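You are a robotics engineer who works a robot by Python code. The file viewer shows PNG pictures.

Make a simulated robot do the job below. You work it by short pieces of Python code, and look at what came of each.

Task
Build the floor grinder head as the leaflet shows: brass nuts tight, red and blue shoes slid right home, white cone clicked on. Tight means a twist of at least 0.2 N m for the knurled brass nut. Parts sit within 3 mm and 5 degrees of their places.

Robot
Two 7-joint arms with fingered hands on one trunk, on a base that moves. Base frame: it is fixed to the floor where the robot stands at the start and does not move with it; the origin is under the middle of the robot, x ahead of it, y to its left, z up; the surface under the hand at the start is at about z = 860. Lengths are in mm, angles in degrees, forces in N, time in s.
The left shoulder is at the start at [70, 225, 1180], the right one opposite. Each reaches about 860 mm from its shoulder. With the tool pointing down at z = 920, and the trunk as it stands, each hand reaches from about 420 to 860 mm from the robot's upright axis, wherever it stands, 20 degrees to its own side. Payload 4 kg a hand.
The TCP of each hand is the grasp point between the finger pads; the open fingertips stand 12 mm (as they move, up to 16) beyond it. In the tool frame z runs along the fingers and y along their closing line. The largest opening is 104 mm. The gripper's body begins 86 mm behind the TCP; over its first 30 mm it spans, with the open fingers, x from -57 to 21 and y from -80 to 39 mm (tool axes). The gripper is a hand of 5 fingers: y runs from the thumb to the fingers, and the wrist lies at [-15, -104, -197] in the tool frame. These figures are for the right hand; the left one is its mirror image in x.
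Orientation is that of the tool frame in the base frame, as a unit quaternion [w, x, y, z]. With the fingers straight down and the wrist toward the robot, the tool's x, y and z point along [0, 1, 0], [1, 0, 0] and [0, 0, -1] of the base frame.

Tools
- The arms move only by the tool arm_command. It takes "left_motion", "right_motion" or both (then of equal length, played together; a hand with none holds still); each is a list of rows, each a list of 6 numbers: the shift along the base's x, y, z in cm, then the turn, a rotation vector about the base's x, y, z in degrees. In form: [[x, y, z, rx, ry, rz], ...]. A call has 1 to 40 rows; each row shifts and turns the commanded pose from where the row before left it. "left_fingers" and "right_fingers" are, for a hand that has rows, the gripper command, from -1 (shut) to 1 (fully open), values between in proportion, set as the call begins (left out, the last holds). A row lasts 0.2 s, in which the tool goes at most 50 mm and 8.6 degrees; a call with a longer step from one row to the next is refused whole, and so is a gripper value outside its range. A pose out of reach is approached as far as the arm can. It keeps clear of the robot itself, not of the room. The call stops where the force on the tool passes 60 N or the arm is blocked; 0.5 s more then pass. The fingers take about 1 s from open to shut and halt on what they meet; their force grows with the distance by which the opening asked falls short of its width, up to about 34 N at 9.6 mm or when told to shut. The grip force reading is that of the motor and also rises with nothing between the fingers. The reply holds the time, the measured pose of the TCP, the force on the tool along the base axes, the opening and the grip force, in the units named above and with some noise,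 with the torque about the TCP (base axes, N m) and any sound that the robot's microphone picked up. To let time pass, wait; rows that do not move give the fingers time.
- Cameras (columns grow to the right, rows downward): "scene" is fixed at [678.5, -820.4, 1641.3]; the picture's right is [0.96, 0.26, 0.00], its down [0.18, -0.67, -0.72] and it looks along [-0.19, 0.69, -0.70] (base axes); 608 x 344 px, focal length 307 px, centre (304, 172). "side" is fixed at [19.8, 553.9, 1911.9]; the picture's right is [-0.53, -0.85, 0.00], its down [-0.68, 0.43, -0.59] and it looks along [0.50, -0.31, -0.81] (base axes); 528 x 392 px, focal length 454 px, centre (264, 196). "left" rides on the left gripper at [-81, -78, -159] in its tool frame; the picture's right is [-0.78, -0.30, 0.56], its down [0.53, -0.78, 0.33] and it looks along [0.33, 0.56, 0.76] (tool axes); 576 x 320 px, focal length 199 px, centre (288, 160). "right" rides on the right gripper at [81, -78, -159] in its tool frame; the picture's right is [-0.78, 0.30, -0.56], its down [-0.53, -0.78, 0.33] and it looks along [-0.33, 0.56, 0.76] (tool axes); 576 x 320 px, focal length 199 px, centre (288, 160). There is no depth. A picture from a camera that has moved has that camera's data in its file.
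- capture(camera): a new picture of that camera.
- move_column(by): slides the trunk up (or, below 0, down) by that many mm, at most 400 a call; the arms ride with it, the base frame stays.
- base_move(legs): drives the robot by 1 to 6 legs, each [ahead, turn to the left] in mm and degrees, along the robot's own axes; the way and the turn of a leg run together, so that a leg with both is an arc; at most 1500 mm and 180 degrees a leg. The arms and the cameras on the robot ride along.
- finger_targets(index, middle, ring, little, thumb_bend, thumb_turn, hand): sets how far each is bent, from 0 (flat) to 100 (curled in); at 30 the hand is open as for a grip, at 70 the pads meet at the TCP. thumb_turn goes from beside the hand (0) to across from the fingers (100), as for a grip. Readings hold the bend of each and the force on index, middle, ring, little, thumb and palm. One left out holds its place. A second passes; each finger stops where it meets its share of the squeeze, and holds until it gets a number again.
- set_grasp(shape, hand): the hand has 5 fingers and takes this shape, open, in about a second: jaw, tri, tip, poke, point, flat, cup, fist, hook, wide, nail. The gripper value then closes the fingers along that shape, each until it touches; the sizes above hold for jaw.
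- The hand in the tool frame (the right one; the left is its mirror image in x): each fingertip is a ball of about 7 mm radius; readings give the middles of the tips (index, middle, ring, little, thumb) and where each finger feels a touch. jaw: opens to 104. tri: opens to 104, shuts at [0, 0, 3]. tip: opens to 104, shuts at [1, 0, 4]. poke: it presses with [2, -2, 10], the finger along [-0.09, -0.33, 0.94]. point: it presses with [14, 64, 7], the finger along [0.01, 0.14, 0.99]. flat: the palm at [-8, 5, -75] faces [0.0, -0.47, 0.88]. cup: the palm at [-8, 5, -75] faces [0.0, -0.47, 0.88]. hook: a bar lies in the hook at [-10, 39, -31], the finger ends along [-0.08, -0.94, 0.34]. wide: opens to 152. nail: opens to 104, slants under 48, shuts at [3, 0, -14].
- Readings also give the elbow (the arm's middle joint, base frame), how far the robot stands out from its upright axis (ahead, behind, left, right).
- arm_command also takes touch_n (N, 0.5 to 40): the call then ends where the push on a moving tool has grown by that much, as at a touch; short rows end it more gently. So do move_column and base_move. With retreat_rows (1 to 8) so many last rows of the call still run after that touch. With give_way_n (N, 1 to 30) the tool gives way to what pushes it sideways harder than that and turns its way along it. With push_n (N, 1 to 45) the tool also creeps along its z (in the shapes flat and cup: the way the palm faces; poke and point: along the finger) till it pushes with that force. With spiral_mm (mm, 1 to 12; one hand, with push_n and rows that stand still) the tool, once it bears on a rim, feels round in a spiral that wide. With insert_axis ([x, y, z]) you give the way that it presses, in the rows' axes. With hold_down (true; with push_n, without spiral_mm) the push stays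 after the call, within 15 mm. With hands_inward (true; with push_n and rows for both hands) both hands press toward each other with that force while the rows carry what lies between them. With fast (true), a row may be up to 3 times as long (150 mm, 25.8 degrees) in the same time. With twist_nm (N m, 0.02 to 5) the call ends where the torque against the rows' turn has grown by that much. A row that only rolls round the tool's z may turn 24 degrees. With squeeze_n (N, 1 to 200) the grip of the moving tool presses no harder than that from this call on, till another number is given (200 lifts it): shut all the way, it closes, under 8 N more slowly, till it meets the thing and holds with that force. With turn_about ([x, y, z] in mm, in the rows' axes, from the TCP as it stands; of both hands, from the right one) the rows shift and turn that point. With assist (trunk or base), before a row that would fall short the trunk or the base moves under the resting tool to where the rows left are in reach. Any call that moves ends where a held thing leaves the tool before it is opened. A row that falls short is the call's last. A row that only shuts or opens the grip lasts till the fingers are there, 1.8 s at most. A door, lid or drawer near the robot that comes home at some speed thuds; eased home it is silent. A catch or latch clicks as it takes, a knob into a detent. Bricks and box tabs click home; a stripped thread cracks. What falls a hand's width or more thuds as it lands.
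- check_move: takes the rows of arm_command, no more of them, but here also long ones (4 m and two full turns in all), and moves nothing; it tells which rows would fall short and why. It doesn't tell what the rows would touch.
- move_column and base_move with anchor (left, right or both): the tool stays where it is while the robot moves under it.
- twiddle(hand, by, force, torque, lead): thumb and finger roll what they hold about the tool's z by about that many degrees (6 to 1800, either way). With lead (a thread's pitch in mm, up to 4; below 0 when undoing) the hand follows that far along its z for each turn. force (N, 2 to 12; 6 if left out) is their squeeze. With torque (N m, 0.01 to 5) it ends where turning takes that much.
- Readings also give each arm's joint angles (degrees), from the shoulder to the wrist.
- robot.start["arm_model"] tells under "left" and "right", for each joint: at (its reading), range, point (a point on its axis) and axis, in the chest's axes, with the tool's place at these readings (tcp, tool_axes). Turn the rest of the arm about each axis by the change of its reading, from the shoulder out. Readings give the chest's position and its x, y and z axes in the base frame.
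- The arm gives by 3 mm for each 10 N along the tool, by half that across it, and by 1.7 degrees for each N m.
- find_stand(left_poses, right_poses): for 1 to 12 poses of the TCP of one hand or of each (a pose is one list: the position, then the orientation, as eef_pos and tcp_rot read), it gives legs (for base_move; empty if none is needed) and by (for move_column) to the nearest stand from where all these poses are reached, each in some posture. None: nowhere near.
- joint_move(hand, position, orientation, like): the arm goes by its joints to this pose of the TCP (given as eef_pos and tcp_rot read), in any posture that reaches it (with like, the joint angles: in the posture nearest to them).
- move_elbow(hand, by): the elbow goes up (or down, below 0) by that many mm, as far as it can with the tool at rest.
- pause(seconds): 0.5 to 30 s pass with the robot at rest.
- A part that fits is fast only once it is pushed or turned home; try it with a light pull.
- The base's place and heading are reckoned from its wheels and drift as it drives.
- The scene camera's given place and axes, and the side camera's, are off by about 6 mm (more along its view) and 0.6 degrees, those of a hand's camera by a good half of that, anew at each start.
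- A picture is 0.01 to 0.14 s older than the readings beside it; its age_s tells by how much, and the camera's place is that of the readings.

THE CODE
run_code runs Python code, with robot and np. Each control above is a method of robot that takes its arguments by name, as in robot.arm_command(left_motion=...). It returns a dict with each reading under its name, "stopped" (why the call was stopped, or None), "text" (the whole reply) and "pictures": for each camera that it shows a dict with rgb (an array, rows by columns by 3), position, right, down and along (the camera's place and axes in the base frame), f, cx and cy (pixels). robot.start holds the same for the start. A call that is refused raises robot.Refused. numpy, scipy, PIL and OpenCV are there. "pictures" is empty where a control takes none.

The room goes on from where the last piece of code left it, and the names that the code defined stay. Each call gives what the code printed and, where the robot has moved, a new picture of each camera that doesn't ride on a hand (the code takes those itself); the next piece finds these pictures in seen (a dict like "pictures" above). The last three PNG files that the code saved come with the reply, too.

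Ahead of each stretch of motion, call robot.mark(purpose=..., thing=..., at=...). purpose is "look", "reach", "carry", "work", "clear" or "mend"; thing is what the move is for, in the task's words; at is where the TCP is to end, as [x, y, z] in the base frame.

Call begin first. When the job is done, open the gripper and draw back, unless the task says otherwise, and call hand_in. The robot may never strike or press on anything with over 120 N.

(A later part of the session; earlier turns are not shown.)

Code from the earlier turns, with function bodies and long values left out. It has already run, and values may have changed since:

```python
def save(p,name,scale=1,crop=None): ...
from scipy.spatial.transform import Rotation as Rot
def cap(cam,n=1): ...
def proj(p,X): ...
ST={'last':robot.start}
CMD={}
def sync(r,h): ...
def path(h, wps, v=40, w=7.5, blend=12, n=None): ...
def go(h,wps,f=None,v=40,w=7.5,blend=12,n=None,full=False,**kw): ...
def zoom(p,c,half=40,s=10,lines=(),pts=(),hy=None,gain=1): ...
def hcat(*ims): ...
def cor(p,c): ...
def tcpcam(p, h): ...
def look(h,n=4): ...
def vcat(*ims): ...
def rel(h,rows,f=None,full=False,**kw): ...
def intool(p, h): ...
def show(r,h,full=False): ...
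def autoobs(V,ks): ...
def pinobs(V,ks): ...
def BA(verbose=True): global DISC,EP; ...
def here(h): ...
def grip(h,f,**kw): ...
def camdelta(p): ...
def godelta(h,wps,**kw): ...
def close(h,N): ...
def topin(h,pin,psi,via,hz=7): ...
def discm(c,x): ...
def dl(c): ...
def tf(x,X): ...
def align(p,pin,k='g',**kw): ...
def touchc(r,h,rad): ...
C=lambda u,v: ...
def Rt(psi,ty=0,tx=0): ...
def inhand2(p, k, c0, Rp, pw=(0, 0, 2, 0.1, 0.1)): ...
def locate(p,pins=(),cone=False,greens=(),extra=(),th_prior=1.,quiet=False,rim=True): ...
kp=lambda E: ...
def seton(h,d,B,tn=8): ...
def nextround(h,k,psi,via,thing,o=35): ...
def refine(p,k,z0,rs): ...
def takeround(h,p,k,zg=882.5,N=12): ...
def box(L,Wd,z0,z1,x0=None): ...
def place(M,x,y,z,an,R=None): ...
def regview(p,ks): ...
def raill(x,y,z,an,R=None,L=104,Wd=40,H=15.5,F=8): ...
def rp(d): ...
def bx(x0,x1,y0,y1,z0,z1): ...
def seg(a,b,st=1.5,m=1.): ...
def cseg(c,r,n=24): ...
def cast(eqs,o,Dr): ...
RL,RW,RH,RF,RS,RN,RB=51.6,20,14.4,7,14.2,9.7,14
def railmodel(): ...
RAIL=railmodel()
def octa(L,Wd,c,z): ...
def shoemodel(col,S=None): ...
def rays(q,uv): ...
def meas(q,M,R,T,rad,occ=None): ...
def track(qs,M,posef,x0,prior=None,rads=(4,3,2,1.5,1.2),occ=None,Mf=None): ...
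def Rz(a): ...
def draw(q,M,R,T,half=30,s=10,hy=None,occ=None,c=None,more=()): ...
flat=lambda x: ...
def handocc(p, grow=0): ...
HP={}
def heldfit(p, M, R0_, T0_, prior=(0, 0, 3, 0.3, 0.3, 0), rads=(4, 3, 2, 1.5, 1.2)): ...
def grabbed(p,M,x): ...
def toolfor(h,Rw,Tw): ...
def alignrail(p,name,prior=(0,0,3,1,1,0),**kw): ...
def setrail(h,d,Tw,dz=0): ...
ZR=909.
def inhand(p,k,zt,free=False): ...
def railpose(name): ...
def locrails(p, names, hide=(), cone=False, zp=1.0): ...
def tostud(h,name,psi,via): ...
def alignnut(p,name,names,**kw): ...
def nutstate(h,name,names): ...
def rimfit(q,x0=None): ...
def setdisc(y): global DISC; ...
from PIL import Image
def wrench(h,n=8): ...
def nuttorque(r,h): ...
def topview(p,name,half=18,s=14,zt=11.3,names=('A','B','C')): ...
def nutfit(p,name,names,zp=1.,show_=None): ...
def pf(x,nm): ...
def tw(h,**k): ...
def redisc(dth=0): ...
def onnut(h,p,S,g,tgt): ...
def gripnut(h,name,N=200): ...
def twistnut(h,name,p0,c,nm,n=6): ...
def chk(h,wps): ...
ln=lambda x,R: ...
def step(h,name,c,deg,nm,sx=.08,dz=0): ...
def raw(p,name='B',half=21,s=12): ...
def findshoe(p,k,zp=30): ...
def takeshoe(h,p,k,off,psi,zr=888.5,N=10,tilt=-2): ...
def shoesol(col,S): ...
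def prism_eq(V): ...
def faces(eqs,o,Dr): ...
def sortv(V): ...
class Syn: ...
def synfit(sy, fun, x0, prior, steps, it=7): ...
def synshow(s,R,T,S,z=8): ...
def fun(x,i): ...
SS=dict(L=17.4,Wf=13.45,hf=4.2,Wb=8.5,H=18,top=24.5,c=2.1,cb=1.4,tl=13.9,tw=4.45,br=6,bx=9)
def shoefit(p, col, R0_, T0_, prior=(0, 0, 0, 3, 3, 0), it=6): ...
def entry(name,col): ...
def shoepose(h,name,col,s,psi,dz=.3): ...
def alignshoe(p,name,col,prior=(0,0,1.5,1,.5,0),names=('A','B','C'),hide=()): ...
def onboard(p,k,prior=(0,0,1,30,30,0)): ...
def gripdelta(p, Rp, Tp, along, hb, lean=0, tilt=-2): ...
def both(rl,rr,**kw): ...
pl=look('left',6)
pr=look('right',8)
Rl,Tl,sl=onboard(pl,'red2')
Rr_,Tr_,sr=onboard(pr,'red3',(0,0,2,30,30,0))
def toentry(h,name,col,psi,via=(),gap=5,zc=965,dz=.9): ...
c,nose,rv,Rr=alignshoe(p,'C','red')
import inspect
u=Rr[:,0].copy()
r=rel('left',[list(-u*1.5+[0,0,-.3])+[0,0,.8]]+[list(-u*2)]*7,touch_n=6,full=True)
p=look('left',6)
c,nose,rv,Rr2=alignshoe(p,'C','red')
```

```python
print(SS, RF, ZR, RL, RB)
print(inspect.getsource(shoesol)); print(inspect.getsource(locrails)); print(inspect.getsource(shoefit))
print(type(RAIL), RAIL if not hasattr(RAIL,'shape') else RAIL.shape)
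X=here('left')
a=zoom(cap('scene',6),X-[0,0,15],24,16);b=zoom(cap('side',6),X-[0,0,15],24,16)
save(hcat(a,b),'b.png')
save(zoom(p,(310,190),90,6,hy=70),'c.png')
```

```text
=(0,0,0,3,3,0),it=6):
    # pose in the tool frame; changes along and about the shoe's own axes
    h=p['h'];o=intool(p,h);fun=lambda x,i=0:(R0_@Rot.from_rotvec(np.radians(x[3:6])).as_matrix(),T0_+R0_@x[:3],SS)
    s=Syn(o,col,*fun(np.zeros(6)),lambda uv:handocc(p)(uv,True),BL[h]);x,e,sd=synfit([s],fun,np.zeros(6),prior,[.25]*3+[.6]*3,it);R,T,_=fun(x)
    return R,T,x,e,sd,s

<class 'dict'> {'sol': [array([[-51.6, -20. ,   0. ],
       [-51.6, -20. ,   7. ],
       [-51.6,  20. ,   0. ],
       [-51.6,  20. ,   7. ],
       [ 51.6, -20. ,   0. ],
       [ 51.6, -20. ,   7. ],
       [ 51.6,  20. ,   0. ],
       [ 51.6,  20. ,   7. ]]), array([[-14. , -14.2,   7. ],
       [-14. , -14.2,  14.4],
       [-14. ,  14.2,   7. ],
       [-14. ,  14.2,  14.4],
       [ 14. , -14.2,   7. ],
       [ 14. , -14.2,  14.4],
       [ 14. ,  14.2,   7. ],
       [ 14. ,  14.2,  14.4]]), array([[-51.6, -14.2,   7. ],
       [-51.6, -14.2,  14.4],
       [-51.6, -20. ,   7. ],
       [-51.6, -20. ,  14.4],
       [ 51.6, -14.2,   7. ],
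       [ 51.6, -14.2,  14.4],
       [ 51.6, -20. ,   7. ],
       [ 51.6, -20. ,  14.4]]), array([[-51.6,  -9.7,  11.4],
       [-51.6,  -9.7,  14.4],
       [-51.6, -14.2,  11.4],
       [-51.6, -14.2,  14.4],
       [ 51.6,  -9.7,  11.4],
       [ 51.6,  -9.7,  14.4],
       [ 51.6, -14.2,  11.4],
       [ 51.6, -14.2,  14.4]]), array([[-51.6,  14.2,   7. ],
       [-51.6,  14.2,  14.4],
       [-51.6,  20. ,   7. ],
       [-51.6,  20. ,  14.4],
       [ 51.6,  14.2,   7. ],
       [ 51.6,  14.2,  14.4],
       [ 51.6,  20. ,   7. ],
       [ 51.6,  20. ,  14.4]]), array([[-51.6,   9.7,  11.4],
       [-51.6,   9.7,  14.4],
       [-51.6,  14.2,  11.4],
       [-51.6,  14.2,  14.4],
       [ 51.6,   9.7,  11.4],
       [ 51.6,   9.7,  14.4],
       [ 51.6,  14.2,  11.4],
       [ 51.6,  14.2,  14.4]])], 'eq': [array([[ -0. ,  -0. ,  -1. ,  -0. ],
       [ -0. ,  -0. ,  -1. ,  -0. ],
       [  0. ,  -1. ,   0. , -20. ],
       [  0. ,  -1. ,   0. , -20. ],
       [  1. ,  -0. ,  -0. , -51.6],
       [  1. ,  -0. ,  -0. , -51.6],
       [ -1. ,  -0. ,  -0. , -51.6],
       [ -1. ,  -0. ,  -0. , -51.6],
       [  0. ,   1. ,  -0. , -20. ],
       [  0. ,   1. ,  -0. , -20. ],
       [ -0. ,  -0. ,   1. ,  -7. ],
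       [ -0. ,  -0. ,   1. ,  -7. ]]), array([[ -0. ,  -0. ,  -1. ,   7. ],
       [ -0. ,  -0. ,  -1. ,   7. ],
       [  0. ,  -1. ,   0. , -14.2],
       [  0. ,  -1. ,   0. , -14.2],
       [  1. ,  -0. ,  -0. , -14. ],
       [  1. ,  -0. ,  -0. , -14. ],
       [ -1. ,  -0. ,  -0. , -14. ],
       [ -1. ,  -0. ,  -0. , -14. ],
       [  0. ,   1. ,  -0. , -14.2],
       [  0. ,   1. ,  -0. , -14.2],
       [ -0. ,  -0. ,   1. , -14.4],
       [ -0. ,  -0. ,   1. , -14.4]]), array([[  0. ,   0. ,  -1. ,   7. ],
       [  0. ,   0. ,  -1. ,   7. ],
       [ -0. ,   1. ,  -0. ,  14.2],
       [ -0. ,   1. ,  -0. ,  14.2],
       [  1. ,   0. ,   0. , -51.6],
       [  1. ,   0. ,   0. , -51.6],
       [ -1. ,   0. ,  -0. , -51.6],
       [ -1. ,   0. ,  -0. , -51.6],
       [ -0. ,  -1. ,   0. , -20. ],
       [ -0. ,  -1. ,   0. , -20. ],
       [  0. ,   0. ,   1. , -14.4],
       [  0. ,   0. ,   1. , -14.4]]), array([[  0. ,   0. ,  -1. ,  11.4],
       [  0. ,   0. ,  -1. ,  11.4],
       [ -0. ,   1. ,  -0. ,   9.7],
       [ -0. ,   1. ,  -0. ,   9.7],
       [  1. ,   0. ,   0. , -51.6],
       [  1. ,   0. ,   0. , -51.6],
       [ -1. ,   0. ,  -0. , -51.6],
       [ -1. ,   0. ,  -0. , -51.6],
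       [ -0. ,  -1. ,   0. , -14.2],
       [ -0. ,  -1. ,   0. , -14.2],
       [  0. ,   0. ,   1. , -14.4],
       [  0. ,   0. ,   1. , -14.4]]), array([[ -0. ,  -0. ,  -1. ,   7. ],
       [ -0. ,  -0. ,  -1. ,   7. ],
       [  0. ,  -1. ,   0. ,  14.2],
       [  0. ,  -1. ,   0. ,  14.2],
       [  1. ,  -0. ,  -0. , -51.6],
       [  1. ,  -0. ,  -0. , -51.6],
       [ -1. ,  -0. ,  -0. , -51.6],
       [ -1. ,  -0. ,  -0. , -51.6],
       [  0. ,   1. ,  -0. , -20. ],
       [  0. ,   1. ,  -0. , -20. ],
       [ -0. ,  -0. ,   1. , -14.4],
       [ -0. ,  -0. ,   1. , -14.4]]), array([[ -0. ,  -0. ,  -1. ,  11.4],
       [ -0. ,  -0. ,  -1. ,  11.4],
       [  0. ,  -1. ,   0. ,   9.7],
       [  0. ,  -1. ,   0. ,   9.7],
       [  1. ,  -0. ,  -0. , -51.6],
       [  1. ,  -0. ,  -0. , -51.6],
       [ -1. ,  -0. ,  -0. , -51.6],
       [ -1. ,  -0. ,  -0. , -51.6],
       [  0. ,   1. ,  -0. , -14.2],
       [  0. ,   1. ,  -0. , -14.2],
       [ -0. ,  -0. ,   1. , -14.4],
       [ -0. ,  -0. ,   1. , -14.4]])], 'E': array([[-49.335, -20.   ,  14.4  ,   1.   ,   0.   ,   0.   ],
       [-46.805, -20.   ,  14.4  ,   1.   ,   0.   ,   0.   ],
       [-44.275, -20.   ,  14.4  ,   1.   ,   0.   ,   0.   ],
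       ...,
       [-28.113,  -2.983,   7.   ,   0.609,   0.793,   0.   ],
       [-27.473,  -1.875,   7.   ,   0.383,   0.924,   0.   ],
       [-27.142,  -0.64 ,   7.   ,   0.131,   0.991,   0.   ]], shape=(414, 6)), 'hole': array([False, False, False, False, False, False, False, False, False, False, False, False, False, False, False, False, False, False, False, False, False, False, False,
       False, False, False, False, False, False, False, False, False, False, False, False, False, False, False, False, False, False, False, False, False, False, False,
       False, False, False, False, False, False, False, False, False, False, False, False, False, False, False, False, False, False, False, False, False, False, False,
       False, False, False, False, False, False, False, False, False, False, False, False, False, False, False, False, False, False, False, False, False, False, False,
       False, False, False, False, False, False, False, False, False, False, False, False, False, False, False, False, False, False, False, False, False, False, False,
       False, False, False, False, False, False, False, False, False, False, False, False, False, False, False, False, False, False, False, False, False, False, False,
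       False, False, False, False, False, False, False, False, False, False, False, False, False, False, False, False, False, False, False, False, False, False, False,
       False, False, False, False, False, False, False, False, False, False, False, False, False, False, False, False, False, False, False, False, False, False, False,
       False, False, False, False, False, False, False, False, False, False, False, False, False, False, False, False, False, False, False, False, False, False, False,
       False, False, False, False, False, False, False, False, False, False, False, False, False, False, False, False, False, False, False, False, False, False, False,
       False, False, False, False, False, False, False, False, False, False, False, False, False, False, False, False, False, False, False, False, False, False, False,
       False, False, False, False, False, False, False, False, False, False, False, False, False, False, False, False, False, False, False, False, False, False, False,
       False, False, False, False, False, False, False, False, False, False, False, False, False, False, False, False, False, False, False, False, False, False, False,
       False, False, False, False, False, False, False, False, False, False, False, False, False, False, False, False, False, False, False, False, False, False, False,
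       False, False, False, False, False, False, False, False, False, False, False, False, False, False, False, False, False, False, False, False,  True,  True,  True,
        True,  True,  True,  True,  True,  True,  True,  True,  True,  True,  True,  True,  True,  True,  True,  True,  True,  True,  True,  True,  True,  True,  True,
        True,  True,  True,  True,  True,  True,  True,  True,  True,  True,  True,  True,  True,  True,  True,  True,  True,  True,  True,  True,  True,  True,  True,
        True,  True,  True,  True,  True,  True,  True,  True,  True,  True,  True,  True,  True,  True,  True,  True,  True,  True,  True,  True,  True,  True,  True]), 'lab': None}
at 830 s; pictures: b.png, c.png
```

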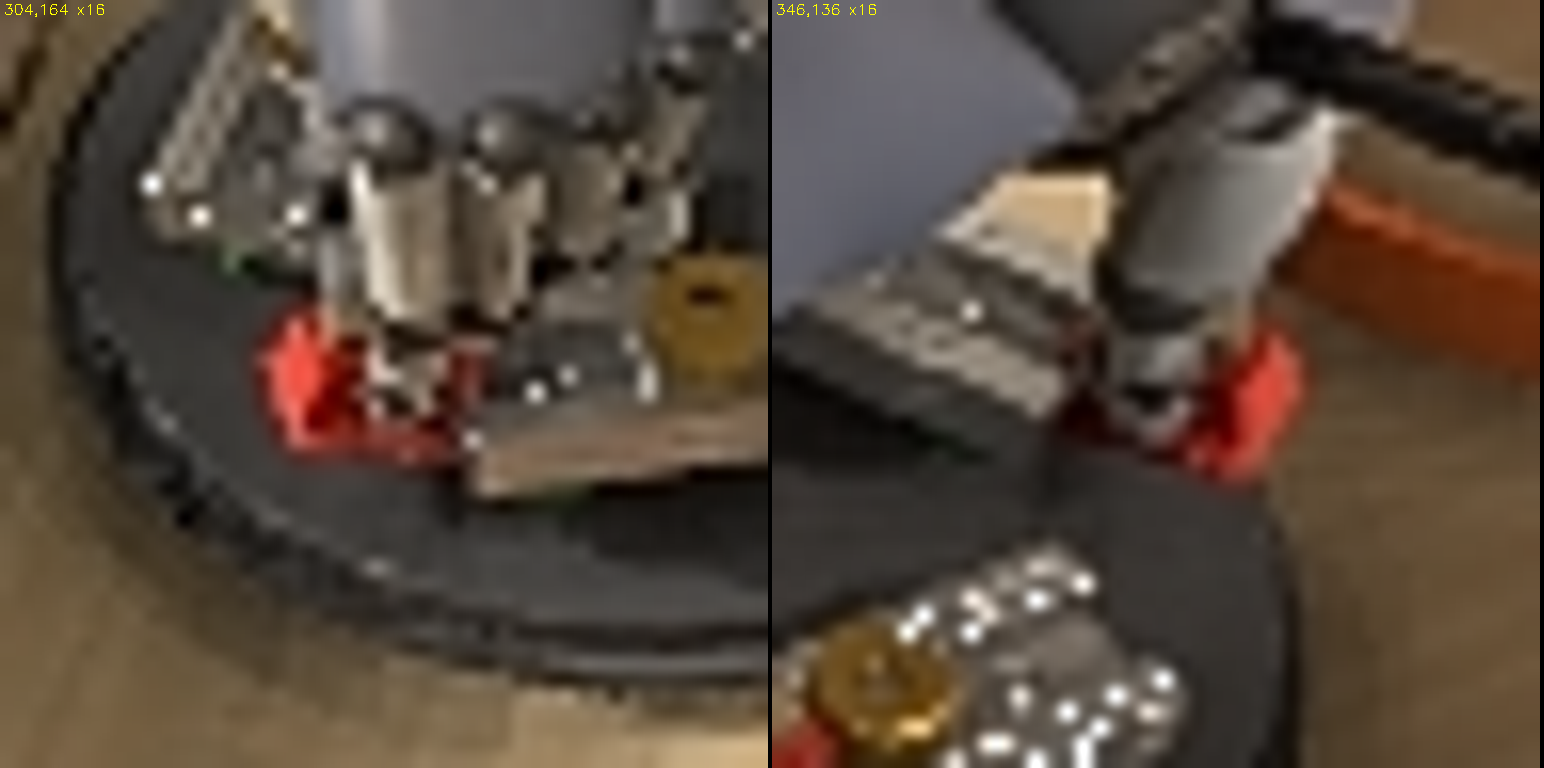

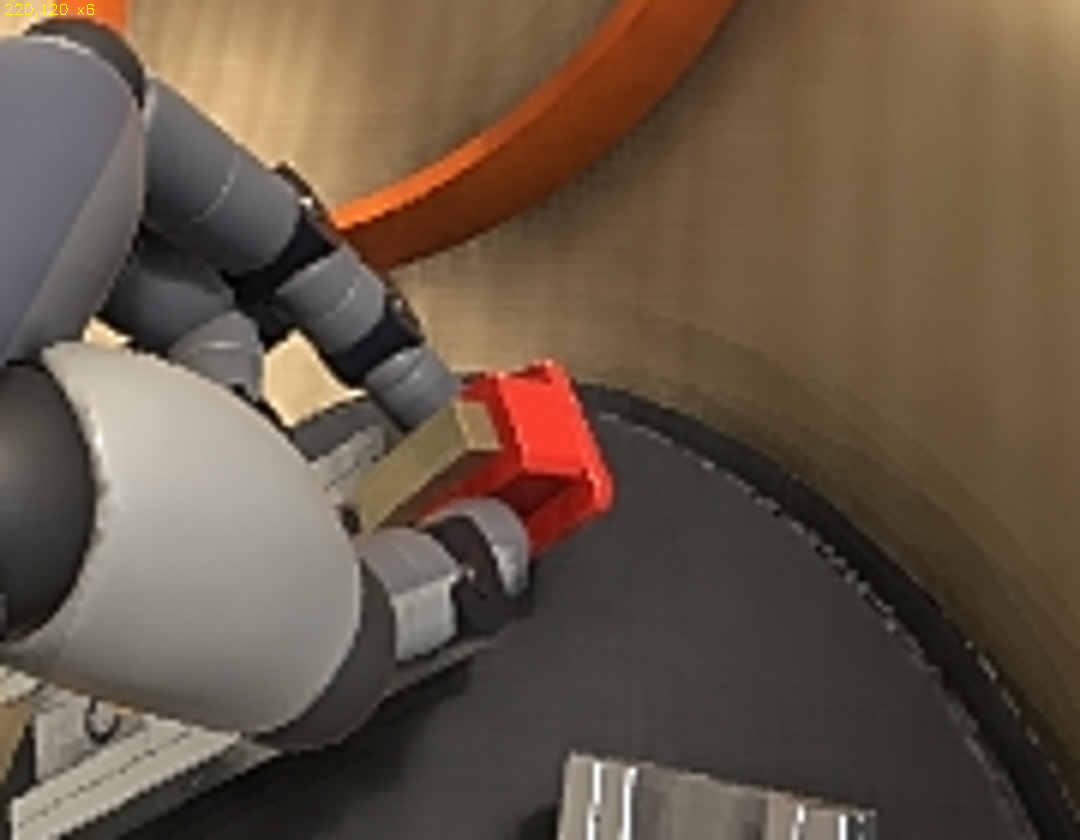

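```python
print(SS)
r=rel('left',[[0,0,-.8]]*3+[[0,0,0]]*2,touch_n=6,full=True)
p=look('left',6);c,nose,rv,Rr2=alignshoe(p,'C','red',prior=(1,0,1.5,1,8,2))
```

```text
{'L': 17.4, 'Wf': 13.45, 'hf': 4.2, 'Wb': 8.5, 'H': 18, 'top': 24.5, 'c': 2.1, 'cb': 1.4, 'tl': 13.9, 'tw': 4.45, 'br': 6, 'bx': 9}
t 831.9 left pos [574.0, -156.1, 936.5] yaw -63.6 zax [ 0.013 -0.028] F [-4.5, 0.4, 3.9] T [-0.02, 0.02, 0.01] w 13.4 gf 9.8 | stop: 
    ['left_mean force: [-3.84, -0.91, 2.38]', 'left_touch: [[-1.0, 8.7, 3.6], -, -, -, [-0.8, -9.1, 2.8]]']
    tips [[-0.7, 12.3, 2.9], [7.9, -2.1, -59.5], [25.2, -3.7, -66.5], [36.8, -5.7, -69.9], [-0.1, -15.9, 3.4]] ff [8.8, 0.1, 0.0, 0.1, 10.2, 0.0] 
    q [77.7, 9.3, -85.1, 98.2, 61.2, -59.4, 28.2] elbow [510.3, 259.6, 1109.4]
locrails [-1.354  0.677  1.65   0.5   -0.049  0.337] 0.24 27 [149, 0, 6]
held change [-0.502  0.074  1.099  0.003  0.416  1.154] 6.6 
 centre (along,side,up) [65.823 -0.856  1.447] nose [-3.17  -1.287  1.239] turn [ 0.282 -0.677  1.424]
at 832 s; pictures: scene, side, a.png
```

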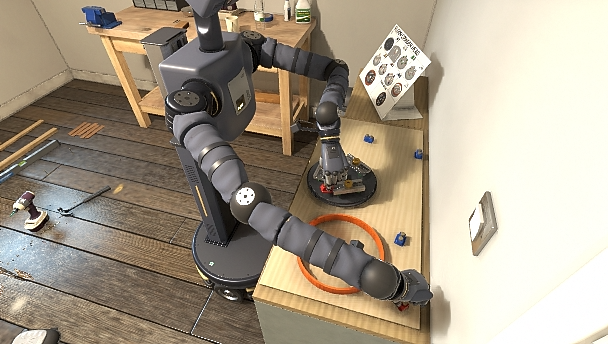

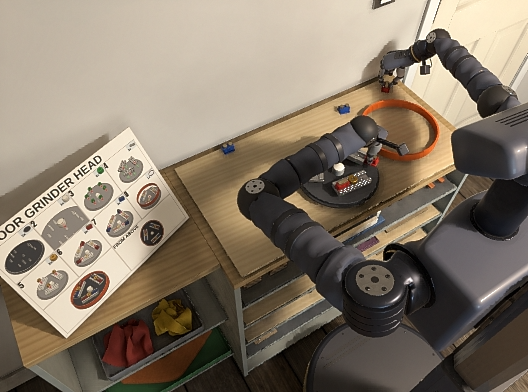

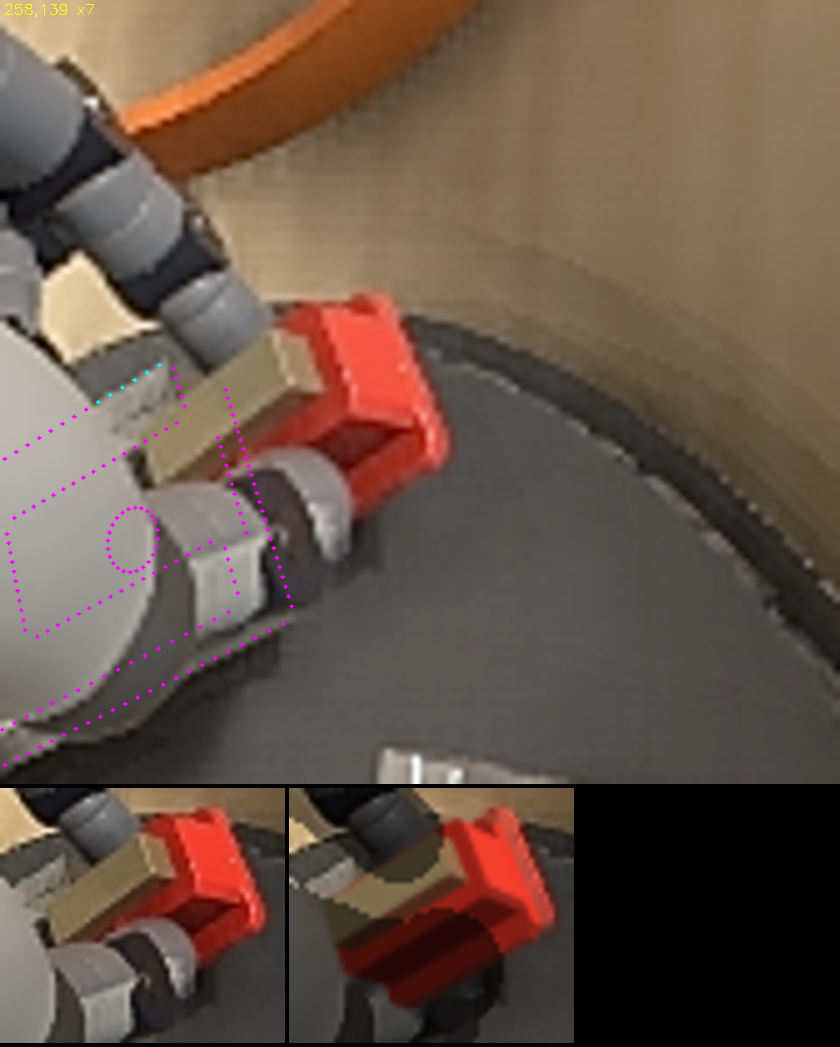

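```python
c,nose,rv,Rr2=alignshoe(p,'C','red',prior=(0,0,1.5,1,.2,0))
r=ST['last'];print({k:v for k,v in r.items() if 'left' in k})
```

```text
locrails [-1.354  0.677  1.65   0.5   -0.049  0.337] 0.24 27 [149, 0, 6]
held change [-2.118 -0.212 -0.562  0.914  5.859  0.461] 6.5 
 centre (along,side,up) [67.445 -0.554 -0.205] nose [-1.454 -0.781 -2.06 ] turn [-0.615 -6.121  0.715]
{'left_eef_pos': [574.0, -156.1, 936.5], 'left_tcp_rot': [0.015, 0.974, 0.228, 0.003], 'left_force': [-4.5, 0.4, 3.9], 'left_mean force': [-3.84, -0.91, 2.38], 'left_torque': [-0.02, 0.02, 0.01], 'left_gripper_width': 13.4, 'left_finger_force': 9.8, 'left_shape': 'tip', 'left_bend': [65.0, 100.0, 100.0, 100.0, 65.0, 100.0], 'left_finger forces': [8.8, 0.1, 0.0, 0.1, 10.2, 0.0], 'left_fingertips': [[-0.7, 12.3, 2.9], [7.9, -2.1, -59.5], [25.2, -3.7, -66.5], [36.8, -5.7, -69.9], [-0.1, -15.9, 3.4]], 'left_touch': [[-1.0, 8.7, 3.6], None, None, None, [-0.8, -9.1, 2.8]], 'left_joint angles': [77.7, 9.3, -85.1, 98.2, 61.2, -59.4, 28.2], 'left_elbow': [510.3, 259.6, 1109.4], "left joints allow a turn about the tool's z of": [110.0, -110.0], 'trunk travel left (down, up)': [-673.0, 267.0]}
at 832 s; pictures: a.png
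```

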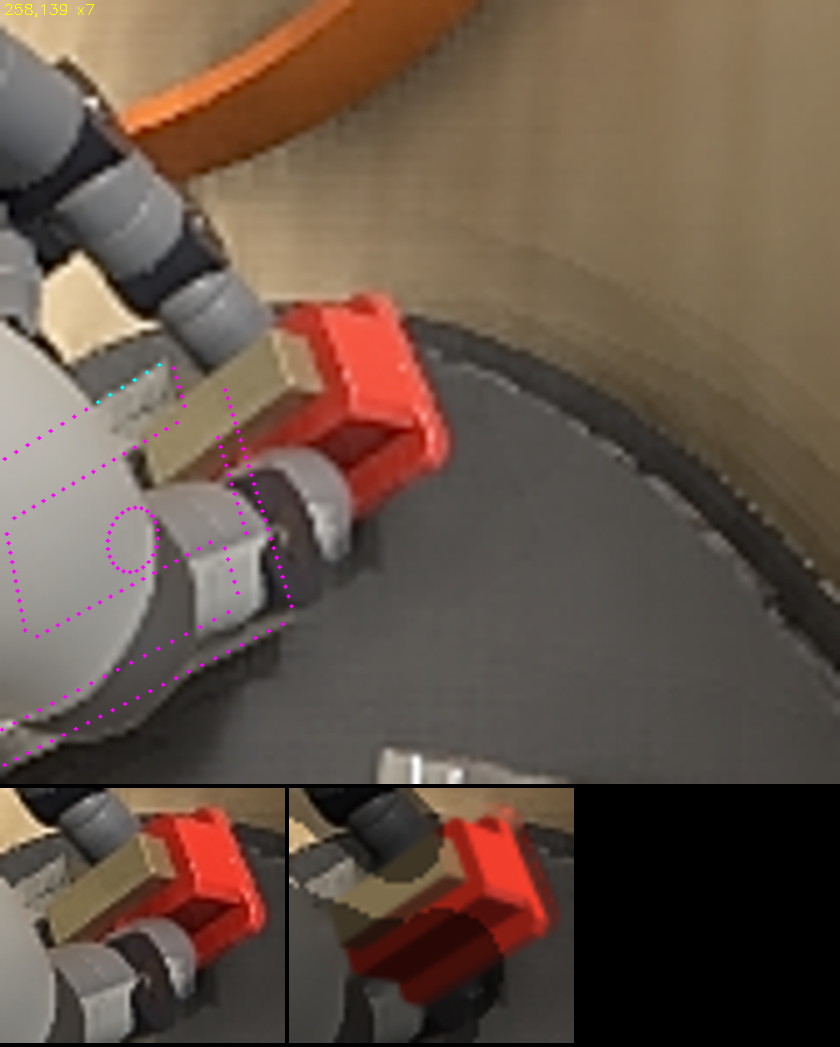

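```python
from scipy.spatial import ConvexHull
def edges(V):
    H=ConvexHull(V);E=[]
    for i,(s_,nb) in enumerate(zip(H.simplices,H.neighbors)):
        for k,j in enumerate(nb):
            if j>i and np.abs(H.equations[i]-H.equations[j]).max()>1e-3:
                E.append((np.delete(s_,k),H.equations[i],H.equations[j]))
    return E
def wire(p,col,Rw,Tw):
    L=[];C=Rw.T@(p['position']-Tw)
    for V in shoesol(col,SS):
        for ij,a,b in edges(V):
            if a[:3]@C+a[3]>0 or b[:3]@C+b[3]>0: L.append(V[ij]@Rw.T+Tw)
    return L
T,R=tcpcam(p,'left');Rp,Tp=HP['left'];print(Rp,Tp)
ims=[]
for pit in (0,3,6):
    Q=Rot.from_rotvec([0,np.radians(pit),0]).as_matrix();piv=Rp.T@(np.array([-1,0,3.5])-Tp)
    Rp2=Rp@Q;Tp2=Tp+Rp@piv-Rp2@piv
    ims.append(zoom(p,(300,203),32,10,lines=wire(p,'red',R@Rp2,T+R@Tp2),hy=28))
ims.append(zoom(p,(300,203),32,10,hy=28,gain=1.4))
save(vcat(hcat(*ims[:2]),hcat(*ims[2:])),'a.png')
```

```text
[[ 1.     0.008 -0.   ]
 [ 0.008 -0.999  0.035]
 [-0.    -0.035 -0.999]] [ 2.055 -0.915 20.089]
at 832 s; pictures: a.png
```

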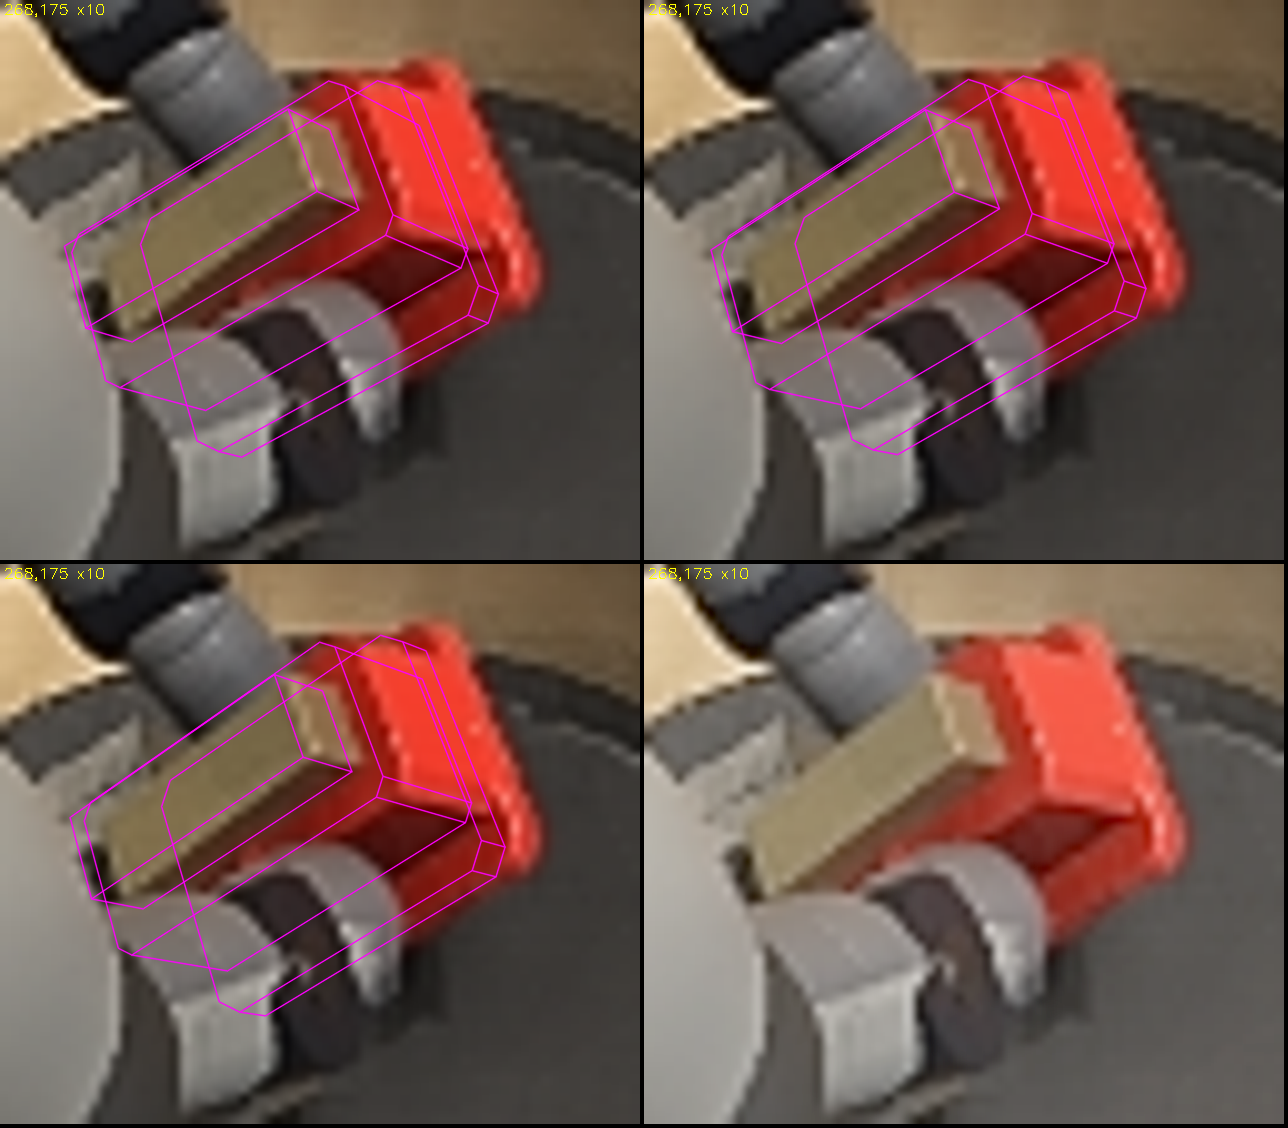

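```python
def pitched(Rp,Tp,pit,piv=(-1,0,3.5)):
    Q=Rot.from_rotvec([0,np.radians(pit),0]).as_matrix();pv=Rp.T@(np.array(piv)-Tp);R2=Rp@Q;return R2,Tp+Rp@pv-R2@pv
ims=[];FF=[]
for pit in (8,13,18,23):
    R2,T2,x,e,sd,s=shoefit(p,'red',*pitched(Rp,Tp,pit),(0,0,.5,.5,0,0),10)
    print(pit,x,e,sd,T2,np.degrees(Rot.from_matrix(Rp.T@R2).as_rotvec()));FF.append((R2,T2))
    ims.append(zoom(p,(300,203),32,10,lines=wire(p,'red',R@R2,T+R@T2),hy=28))
save(vcat(hcat(*ims[:2]),hcat(*ims[2:])),'a.png')
```

```text
8 [-2.87  -0.217 -0.045  0.217  4.286 -1.228] 6.2 [0.205 0.223 0.341 0.446 0.435 0.412] [-3.136 -0.734 20.004] [ 0.131 12.286 -1.242]
13 [-2.442  0.574  1.666  0.002 -0.976 -1.148] 6.2 [0.207 0.245 0.366 0.428 0.485 0.442] [-3.759 -1.467 18.158] [-0.129 12.024 -1.143]
18 [-1.175  0.627  1.888  0.005 -6.093 -1.104] 6.2 [0.233 0.235 0.315 0.401 0.427 0.445] [-3.756 -1.515 18.039] [-0.168 11.907 -1.093]
23 [ -0.343   0.755   2.419  -0.215 -10.654  -1.218] 6.2 [0.245 0.233 0.273 0.409 0.428 0.433] [-4.042 -1.63  17.574] [-0.454 12.345 -1.151]
at 832 s; pictures: a.png
```

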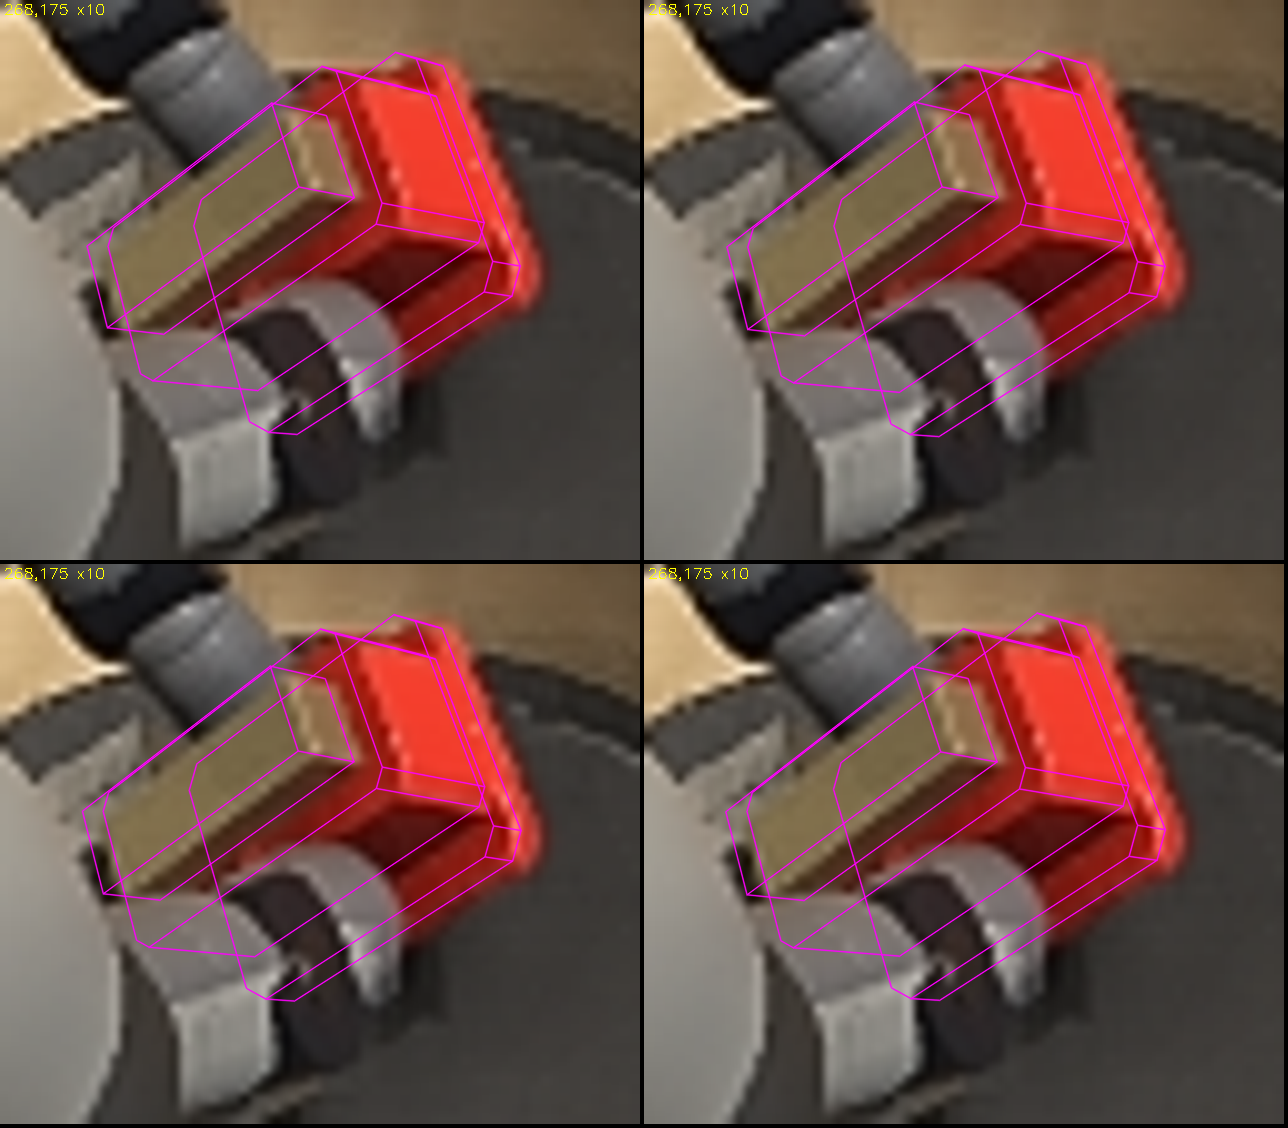

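```python
HP0L=HP['left'];HP['left']=FF[0]
c,nose,rv,Rr2=alignshoe(p,'C','red',prior=(0,0,1.5,1,.2,0))
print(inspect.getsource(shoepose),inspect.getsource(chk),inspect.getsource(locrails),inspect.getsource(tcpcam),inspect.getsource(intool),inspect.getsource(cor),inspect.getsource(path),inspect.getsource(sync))
print(CMD['left'])
```

```text
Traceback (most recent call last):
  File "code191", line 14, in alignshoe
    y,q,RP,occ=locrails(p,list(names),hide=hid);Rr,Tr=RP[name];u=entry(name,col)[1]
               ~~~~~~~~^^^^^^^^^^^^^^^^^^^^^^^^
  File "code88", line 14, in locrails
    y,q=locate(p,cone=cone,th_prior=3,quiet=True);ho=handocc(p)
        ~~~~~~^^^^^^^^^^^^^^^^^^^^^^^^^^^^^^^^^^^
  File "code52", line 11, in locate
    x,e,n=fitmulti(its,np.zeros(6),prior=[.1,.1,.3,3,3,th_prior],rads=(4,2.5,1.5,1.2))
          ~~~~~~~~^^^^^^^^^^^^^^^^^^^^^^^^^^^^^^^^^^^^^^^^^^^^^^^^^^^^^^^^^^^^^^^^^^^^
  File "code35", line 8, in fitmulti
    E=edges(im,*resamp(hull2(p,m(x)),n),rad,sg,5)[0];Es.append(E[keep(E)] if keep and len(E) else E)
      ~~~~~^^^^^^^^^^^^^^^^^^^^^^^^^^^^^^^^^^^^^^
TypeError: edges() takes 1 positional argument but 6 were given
at 832 s; pictures: none, as the robot has not moved
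```

```python
import linecache,ast
hulledges=edges
def wire(p,col,Rw,Tw):
    L=[];C=Rw.T@(p['position']-Tw)
    for V in shoesol(col,SS):
        for ij,a,b in hulledges(V):
            if a[:3]@C+a[3]>0 or b[:3]@C+b[3]>0: L.append(V[ij]@Rw.T+Tw)
    return L
def finddef(name):
    out=[]
    for k in range(1,400):
        src=''.join(linecache.getlines('code%d'%k))
        if 'def %s('%name in src:
            for n_ in ast.parse(src).body:
                if isinstance(n_,ast.FunctionDef) and n_.name==name: out.append((k,ast.get_source_segment(src,n_)))
    return out
for nm in ('edges','wire','pitched'):
    for k,s_ in finddef(nm): print(nm,k,s_[:400],'\n')
```

```text
edges 13 def edges(img,uv,nn,rad,sign=-1,thr=8):
    ts=np.arange(-rad-1,rad+1.01,.2);S=uv[:,None]+ts[None,:,None]*nn[:,None]-.5
    v=map_coordinates(img,[S[...,1],S[...,0]],order=1,mode='constant',cval=np.nan)
    g=gaussian_filter1d(v,2.5,axis=1,order=1)/.2
    g=np.abs(g) if sign==0 else g*sign
    ok=~np.isnan(g).any(1);g=np.nan_to_num(g);g[:,:5]=0;g[:,-5:]=0
    i=np.argmax(g*np.exp(-.5*(ts/rad)**2*. 

edges 208 def edges(V):
    H=ConvexHull(V);E=[]
    for i,(s_,nb) in enumerate(zip(H.simplices,H.neighbors)):
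        for k,j in enumerate(nb):
            if j>i and np.abs(H.equations[i]-H.equations[j]).max()>1e-3:
                E.append((np.delete(s_,k),H.equations[i],H.equations[j]))
    return E 

wire 208 def wire(p,col,Rw,Tw):
    L=[];C=Rw.T@(p['position']-Tw)
    for V in shoesol(col,SS):
        for ij,a,b in edges(V):
            if a[:3]@C+a[3]>0 or b[:3]@C+b[3]>0: L.append(V[ij]@Rw.T+Tw)
    return L 

wire 211 def wire(p,col,Rw,Tw):
    L=[];C=Rw.T@(p['position']-Tw)
    for V in shoesol(col,SS):
        for ij,a,b in hulledges(V):
            if a[:3]@C+a[3]>0 or b[:3]@C+b[3]>0: L.append(V[ij]@Rw.T+Tw)
    return L 

pitched 209 def pitched(Rp,Tp,pit,piv=(-1,0,3.5)):
    Q=Rot.from_rotvec([0,np.radians(pit),0]).as_matrix();pv=Rp.T@(np.array(piv)-Tp);R2=Rp@Q;return R2,Tp+Rp@pv-R2@pv
at 832 s; pictures: none, as the robot has not moved
```

```python
exec(finddef('edges')[0][1])
c,nose,rv,Rr2=alignshoe(p,'C','red',prior=(0,0,1.5,1,.2,0))
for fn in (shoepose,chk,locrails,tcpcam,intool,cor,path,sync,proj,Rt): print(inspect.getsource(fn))
print(CMD['left'])
```

```text
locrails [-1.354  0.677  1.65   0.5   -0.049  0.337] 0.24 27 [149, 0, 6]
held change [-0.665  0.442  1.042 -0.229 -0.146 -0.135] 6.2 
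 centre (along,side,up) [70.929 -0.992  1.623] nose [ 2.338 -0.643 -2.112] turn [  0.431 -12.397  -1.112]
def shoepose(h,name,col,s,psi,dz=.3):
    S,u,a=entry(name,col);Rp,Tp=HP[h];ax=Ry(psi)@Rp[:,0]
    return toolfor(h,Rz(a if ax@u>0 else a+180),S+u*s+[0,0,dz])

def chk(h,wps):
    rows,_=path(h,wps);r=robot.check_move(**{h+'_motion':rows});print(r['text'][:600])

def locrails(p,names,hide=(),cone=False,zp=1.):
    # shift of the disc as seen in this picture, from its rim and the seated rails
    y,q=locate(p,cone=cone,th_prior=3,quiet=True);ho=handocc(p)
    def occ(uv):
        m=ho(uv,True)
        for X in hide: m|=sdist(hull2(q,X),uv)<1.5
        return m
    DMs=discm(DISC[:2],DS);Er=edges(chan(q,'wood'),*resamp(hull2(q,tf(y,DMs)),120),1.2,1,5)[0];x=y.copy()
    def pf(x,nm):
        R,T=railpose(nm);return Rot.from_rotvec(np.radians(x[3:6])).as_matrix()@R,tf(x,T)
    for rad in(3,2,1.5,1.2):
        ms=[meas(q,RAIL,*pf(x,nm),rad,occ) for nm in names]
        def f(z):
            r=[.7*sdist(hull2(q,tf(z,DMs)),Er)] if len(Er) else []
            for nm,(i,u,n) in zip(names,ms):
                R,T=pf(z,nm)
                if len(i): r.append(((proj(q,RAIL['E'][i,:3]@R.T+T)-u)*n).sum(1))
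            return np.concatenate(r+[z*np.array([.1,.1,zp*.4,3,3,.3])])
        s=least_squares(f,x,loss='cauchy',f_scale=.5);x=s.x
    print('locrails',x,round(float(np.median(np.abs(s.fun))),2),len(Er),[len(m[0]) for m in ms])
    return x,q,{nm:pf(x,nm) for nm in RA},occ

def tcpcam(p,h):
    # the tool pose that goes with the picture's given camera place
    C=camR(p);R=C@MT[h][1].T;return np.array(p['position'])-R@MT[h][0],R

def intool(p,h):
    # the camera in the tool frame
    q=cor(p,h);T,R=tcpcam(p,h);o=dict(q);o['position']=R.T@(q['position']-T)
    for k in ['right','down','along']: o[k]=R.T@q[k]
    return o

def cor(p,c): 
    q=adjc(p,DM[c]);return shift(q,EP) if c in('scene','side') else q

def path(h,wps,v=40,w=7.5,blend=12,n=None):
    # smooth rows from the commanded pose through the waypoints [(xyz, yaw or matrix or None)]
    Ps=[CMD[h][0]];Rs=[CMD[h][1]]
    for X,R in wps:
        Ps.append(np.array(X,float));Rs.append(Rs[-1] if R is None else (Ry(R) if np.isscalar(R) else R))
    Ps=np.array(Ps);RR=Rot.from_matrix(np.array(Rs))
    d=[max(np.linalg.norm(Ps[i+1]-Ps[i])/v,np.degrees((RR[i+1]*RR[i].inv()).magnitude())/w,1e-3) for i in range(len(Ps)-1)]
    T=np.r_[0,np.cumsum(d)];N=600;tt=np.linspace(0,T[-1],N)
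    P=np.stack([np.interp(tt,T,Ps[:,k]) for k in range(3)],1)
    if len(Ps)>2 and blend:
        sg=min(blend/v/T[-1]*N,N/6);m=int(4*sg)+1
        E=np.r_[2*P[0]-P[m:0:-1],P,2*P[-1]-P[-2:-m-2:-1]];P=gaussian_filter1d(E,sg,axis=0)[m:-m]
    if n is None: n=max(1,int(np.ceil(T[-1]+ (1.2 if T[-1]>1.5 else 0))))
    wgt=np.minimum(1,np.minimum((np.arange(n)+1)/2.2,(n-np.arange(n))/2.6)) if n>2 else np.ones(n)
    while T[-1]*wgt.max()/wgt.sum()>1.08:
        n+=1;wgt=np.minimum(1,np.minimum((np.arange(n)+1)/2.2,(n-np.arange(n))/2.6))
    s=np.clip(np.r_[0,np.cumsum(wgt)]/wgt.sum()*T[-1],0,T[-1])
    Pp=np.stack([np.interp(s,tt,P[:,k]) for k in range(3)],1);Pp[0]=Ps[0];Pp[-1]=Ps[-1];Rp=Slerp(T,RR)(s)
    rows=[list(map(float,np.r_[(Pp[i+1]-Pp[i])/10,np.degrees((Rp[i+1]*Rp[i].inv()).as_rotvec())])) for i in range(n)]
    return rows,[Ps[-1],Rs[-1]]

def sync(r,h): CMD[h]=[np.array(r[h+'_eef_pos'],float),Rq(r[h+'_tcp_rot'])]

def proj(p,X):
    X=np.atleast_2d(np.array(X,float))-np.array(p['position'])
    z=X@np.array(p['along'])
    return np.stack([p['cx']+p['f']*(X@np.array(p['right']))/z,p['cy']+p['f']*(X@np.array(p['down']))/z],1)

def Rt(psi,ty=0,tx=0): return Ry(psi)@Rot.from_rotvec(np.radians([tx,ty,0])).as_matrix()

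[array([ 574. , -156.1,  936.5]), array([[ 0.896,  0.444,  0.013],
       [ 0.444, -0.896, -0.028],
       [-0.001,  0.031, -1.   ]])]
at 832 s; pictures: a.png
```

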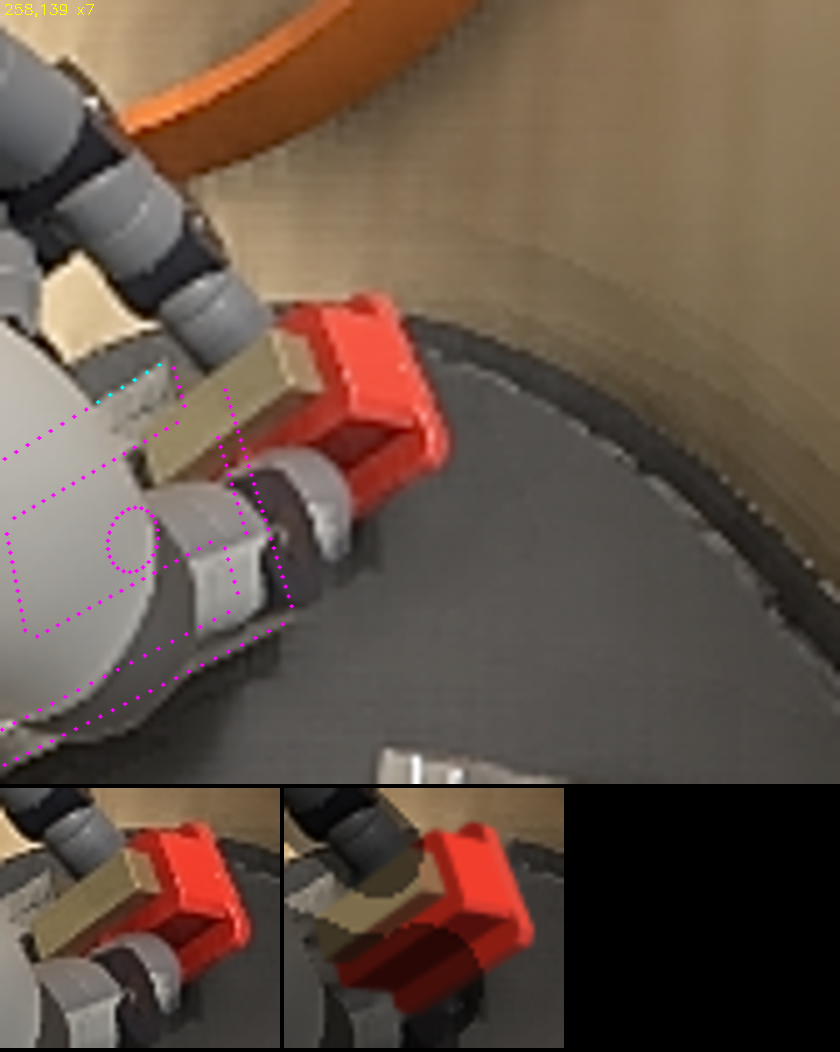

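```python
def fixrows(h,p,Rr,d,turn,n=4,about=None):
    # shift d (along,side,up in the rail's axes) and turn (rail's axes) about the shoe's nose
    T,R=tcpcam(p,h);Rp,Tp=HP[h];Rw=R@Rp;Rs=Rw if Rw[:,0]@Rr[:,0]>0 else Rw@Rz(180);N=R@Tp-Rs[:,0]*SS['L']
    Q=Rot.from_rotvec(np.radians(Rr@np.array(turn,float)));dT=Rr@np.array(d,float)+N-Q.apply(N)
    return dT,Q
dT,Q=fixrows('left',p,Rr2,(2.5,.6,3.6),(-.4,12.4,1.0));print(dT,np.degrees(Q.as_rotvec()))
X0,R0=CMD['left'];wp=[(X0+Rr2[:,0]*3,None),(X0+dT,Q.as_matrix()@R0)]
chk('left',wp)
XR=here('right');print(XR,CMD['right'])
wr=[(XR+[-6,2,30],None),((800,-425,960),None),((690,-322,975),Rt(55,0,-2))];chk('right',wr)
```

```text
[-6.122 -4.091  0.053] [  5.727 -11.013   0.909]
every row is in reach
left fingertips at the last pose, as now bent (base frame): [[576.0, -169.0, 930.0], [564.0, -156.0, 993.0], [577.0, -147.0, 1004.0], [585.0, -140.0, 1011.0], [563.0, -144.0, 930.0]]
[ 830.3 -441.4  890.7] [array([ 830.3, -441.4,  890.7]), array([[-0.666,  0.738,  0.106],
       [ 0.736,  0.674, -0.062],
       [-0.117,  0.036, -0.992]])]
every row is in reach
right fingertips at the last pose, as now bent (base frame): [[702.0, -322.0, 972.0], [683.0, -329.0, 1034.0], [678.0, -345.0, 1041.0], [675.0, -356.0, 1046.0], [674.0, -319.0, 971.0]]
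at 832 s; pictures: scene, side
```

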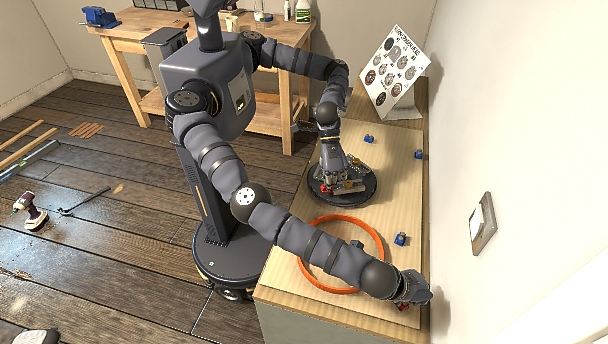

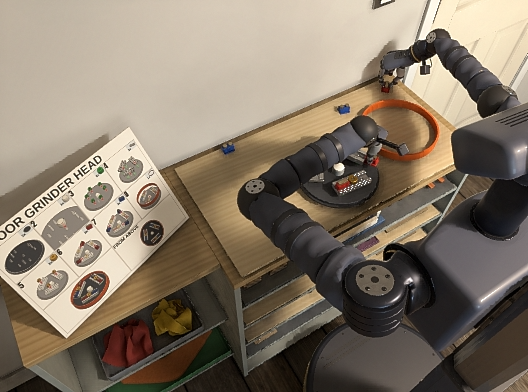

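```python
robot.mark(purpose='mend',thing='red shoe',at=[float(v) for v in X0+dT])
go('left',wp,blend=0,n=4,full=True)
robot.mark(purpose='carry',thing='red shoe',at=[690.,-322.,975.])
go('right',wr,blend=10,full=True)
p=look('left',6);c,nose,rv,Rr2=alignshoe(p,'C','red',prior=(0,0,1.5,1,.2,0))
pr=look('right',8)
save(vcat(np.array(Image.fromarray(pr['rgb']).resize((1152,640))),zoom(pr,here('left')-[0,0,15],48,12,hy=30)),'b.png')
```

```text
t 833.2 left pos [570.5, -156.0, 933.5] yaw -63.2 zax [0.208 0.072] F [0.2, 0.8, -1.7] T [0.0, -0.01, 0.03] w 12.9 gf 10.3 | stop: 
    ['left_touch: [[0.3, 9.0, 4.2], -, -, -, [-0.2, -9.4, 3.8]]']
    tips [[-0.3, 12.6, 3.4], [7.9, -2.1, -59.5], [25.2, -3.7, -66.5], [36.8, -5.7, -69.9], [-0.1, -13.9, 2.5]] ff [9.0, 0.0, 0.0, 0.0, 9.0, 0.0] 
    q [80.0, 5.7, -89.5, 102.6, 47.9, -66.3, 36.0] elbow [513.0, 239.6, 1121.7]
t 834.2 right pos [822.1, -436.8, 924.7] yaw 42.4 zax [ 0.105 -0.064] F [-0.1, 0.1, 0.9] T [-0.01, 0.0, -0.03] w 0.0 gf 0.0 | stop: stopped in row 3 (right hand): the held thing left the tool; the commanded pose is now the measured one
    tips [[0.2, 5.8, 5.7], [-8.6, -3.3, -46.5], [-25.3, -6.7, -54.8], [-36.0, -8.0, -62.7], [0.3, -9.1, 3.5]] ff [0.0, 0.0, 0.0, 0.0, 0.0, 0.1] 
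    q [73.4, 44.7, -60.8, 40.2, 97.5, -63.2, -58.7] elbow [425.3, -443.6, 1115.7]
locrails [ 2.063 -0.604 -1.514 -0.911  0.076 -0.839] 0.25 22 [123, 12, 5]
held change [-0.106  0.455  0.731  0.162  1.726 -2.413] 6.4 
 centre (along,side,up) [71.342  0.954 -1.451] nose [ 2.352  1.309 -1.885] turn [-1.54  -1.408 -1.19 ]
at 834 s; pictures: scene, side, a.png, b.png
```

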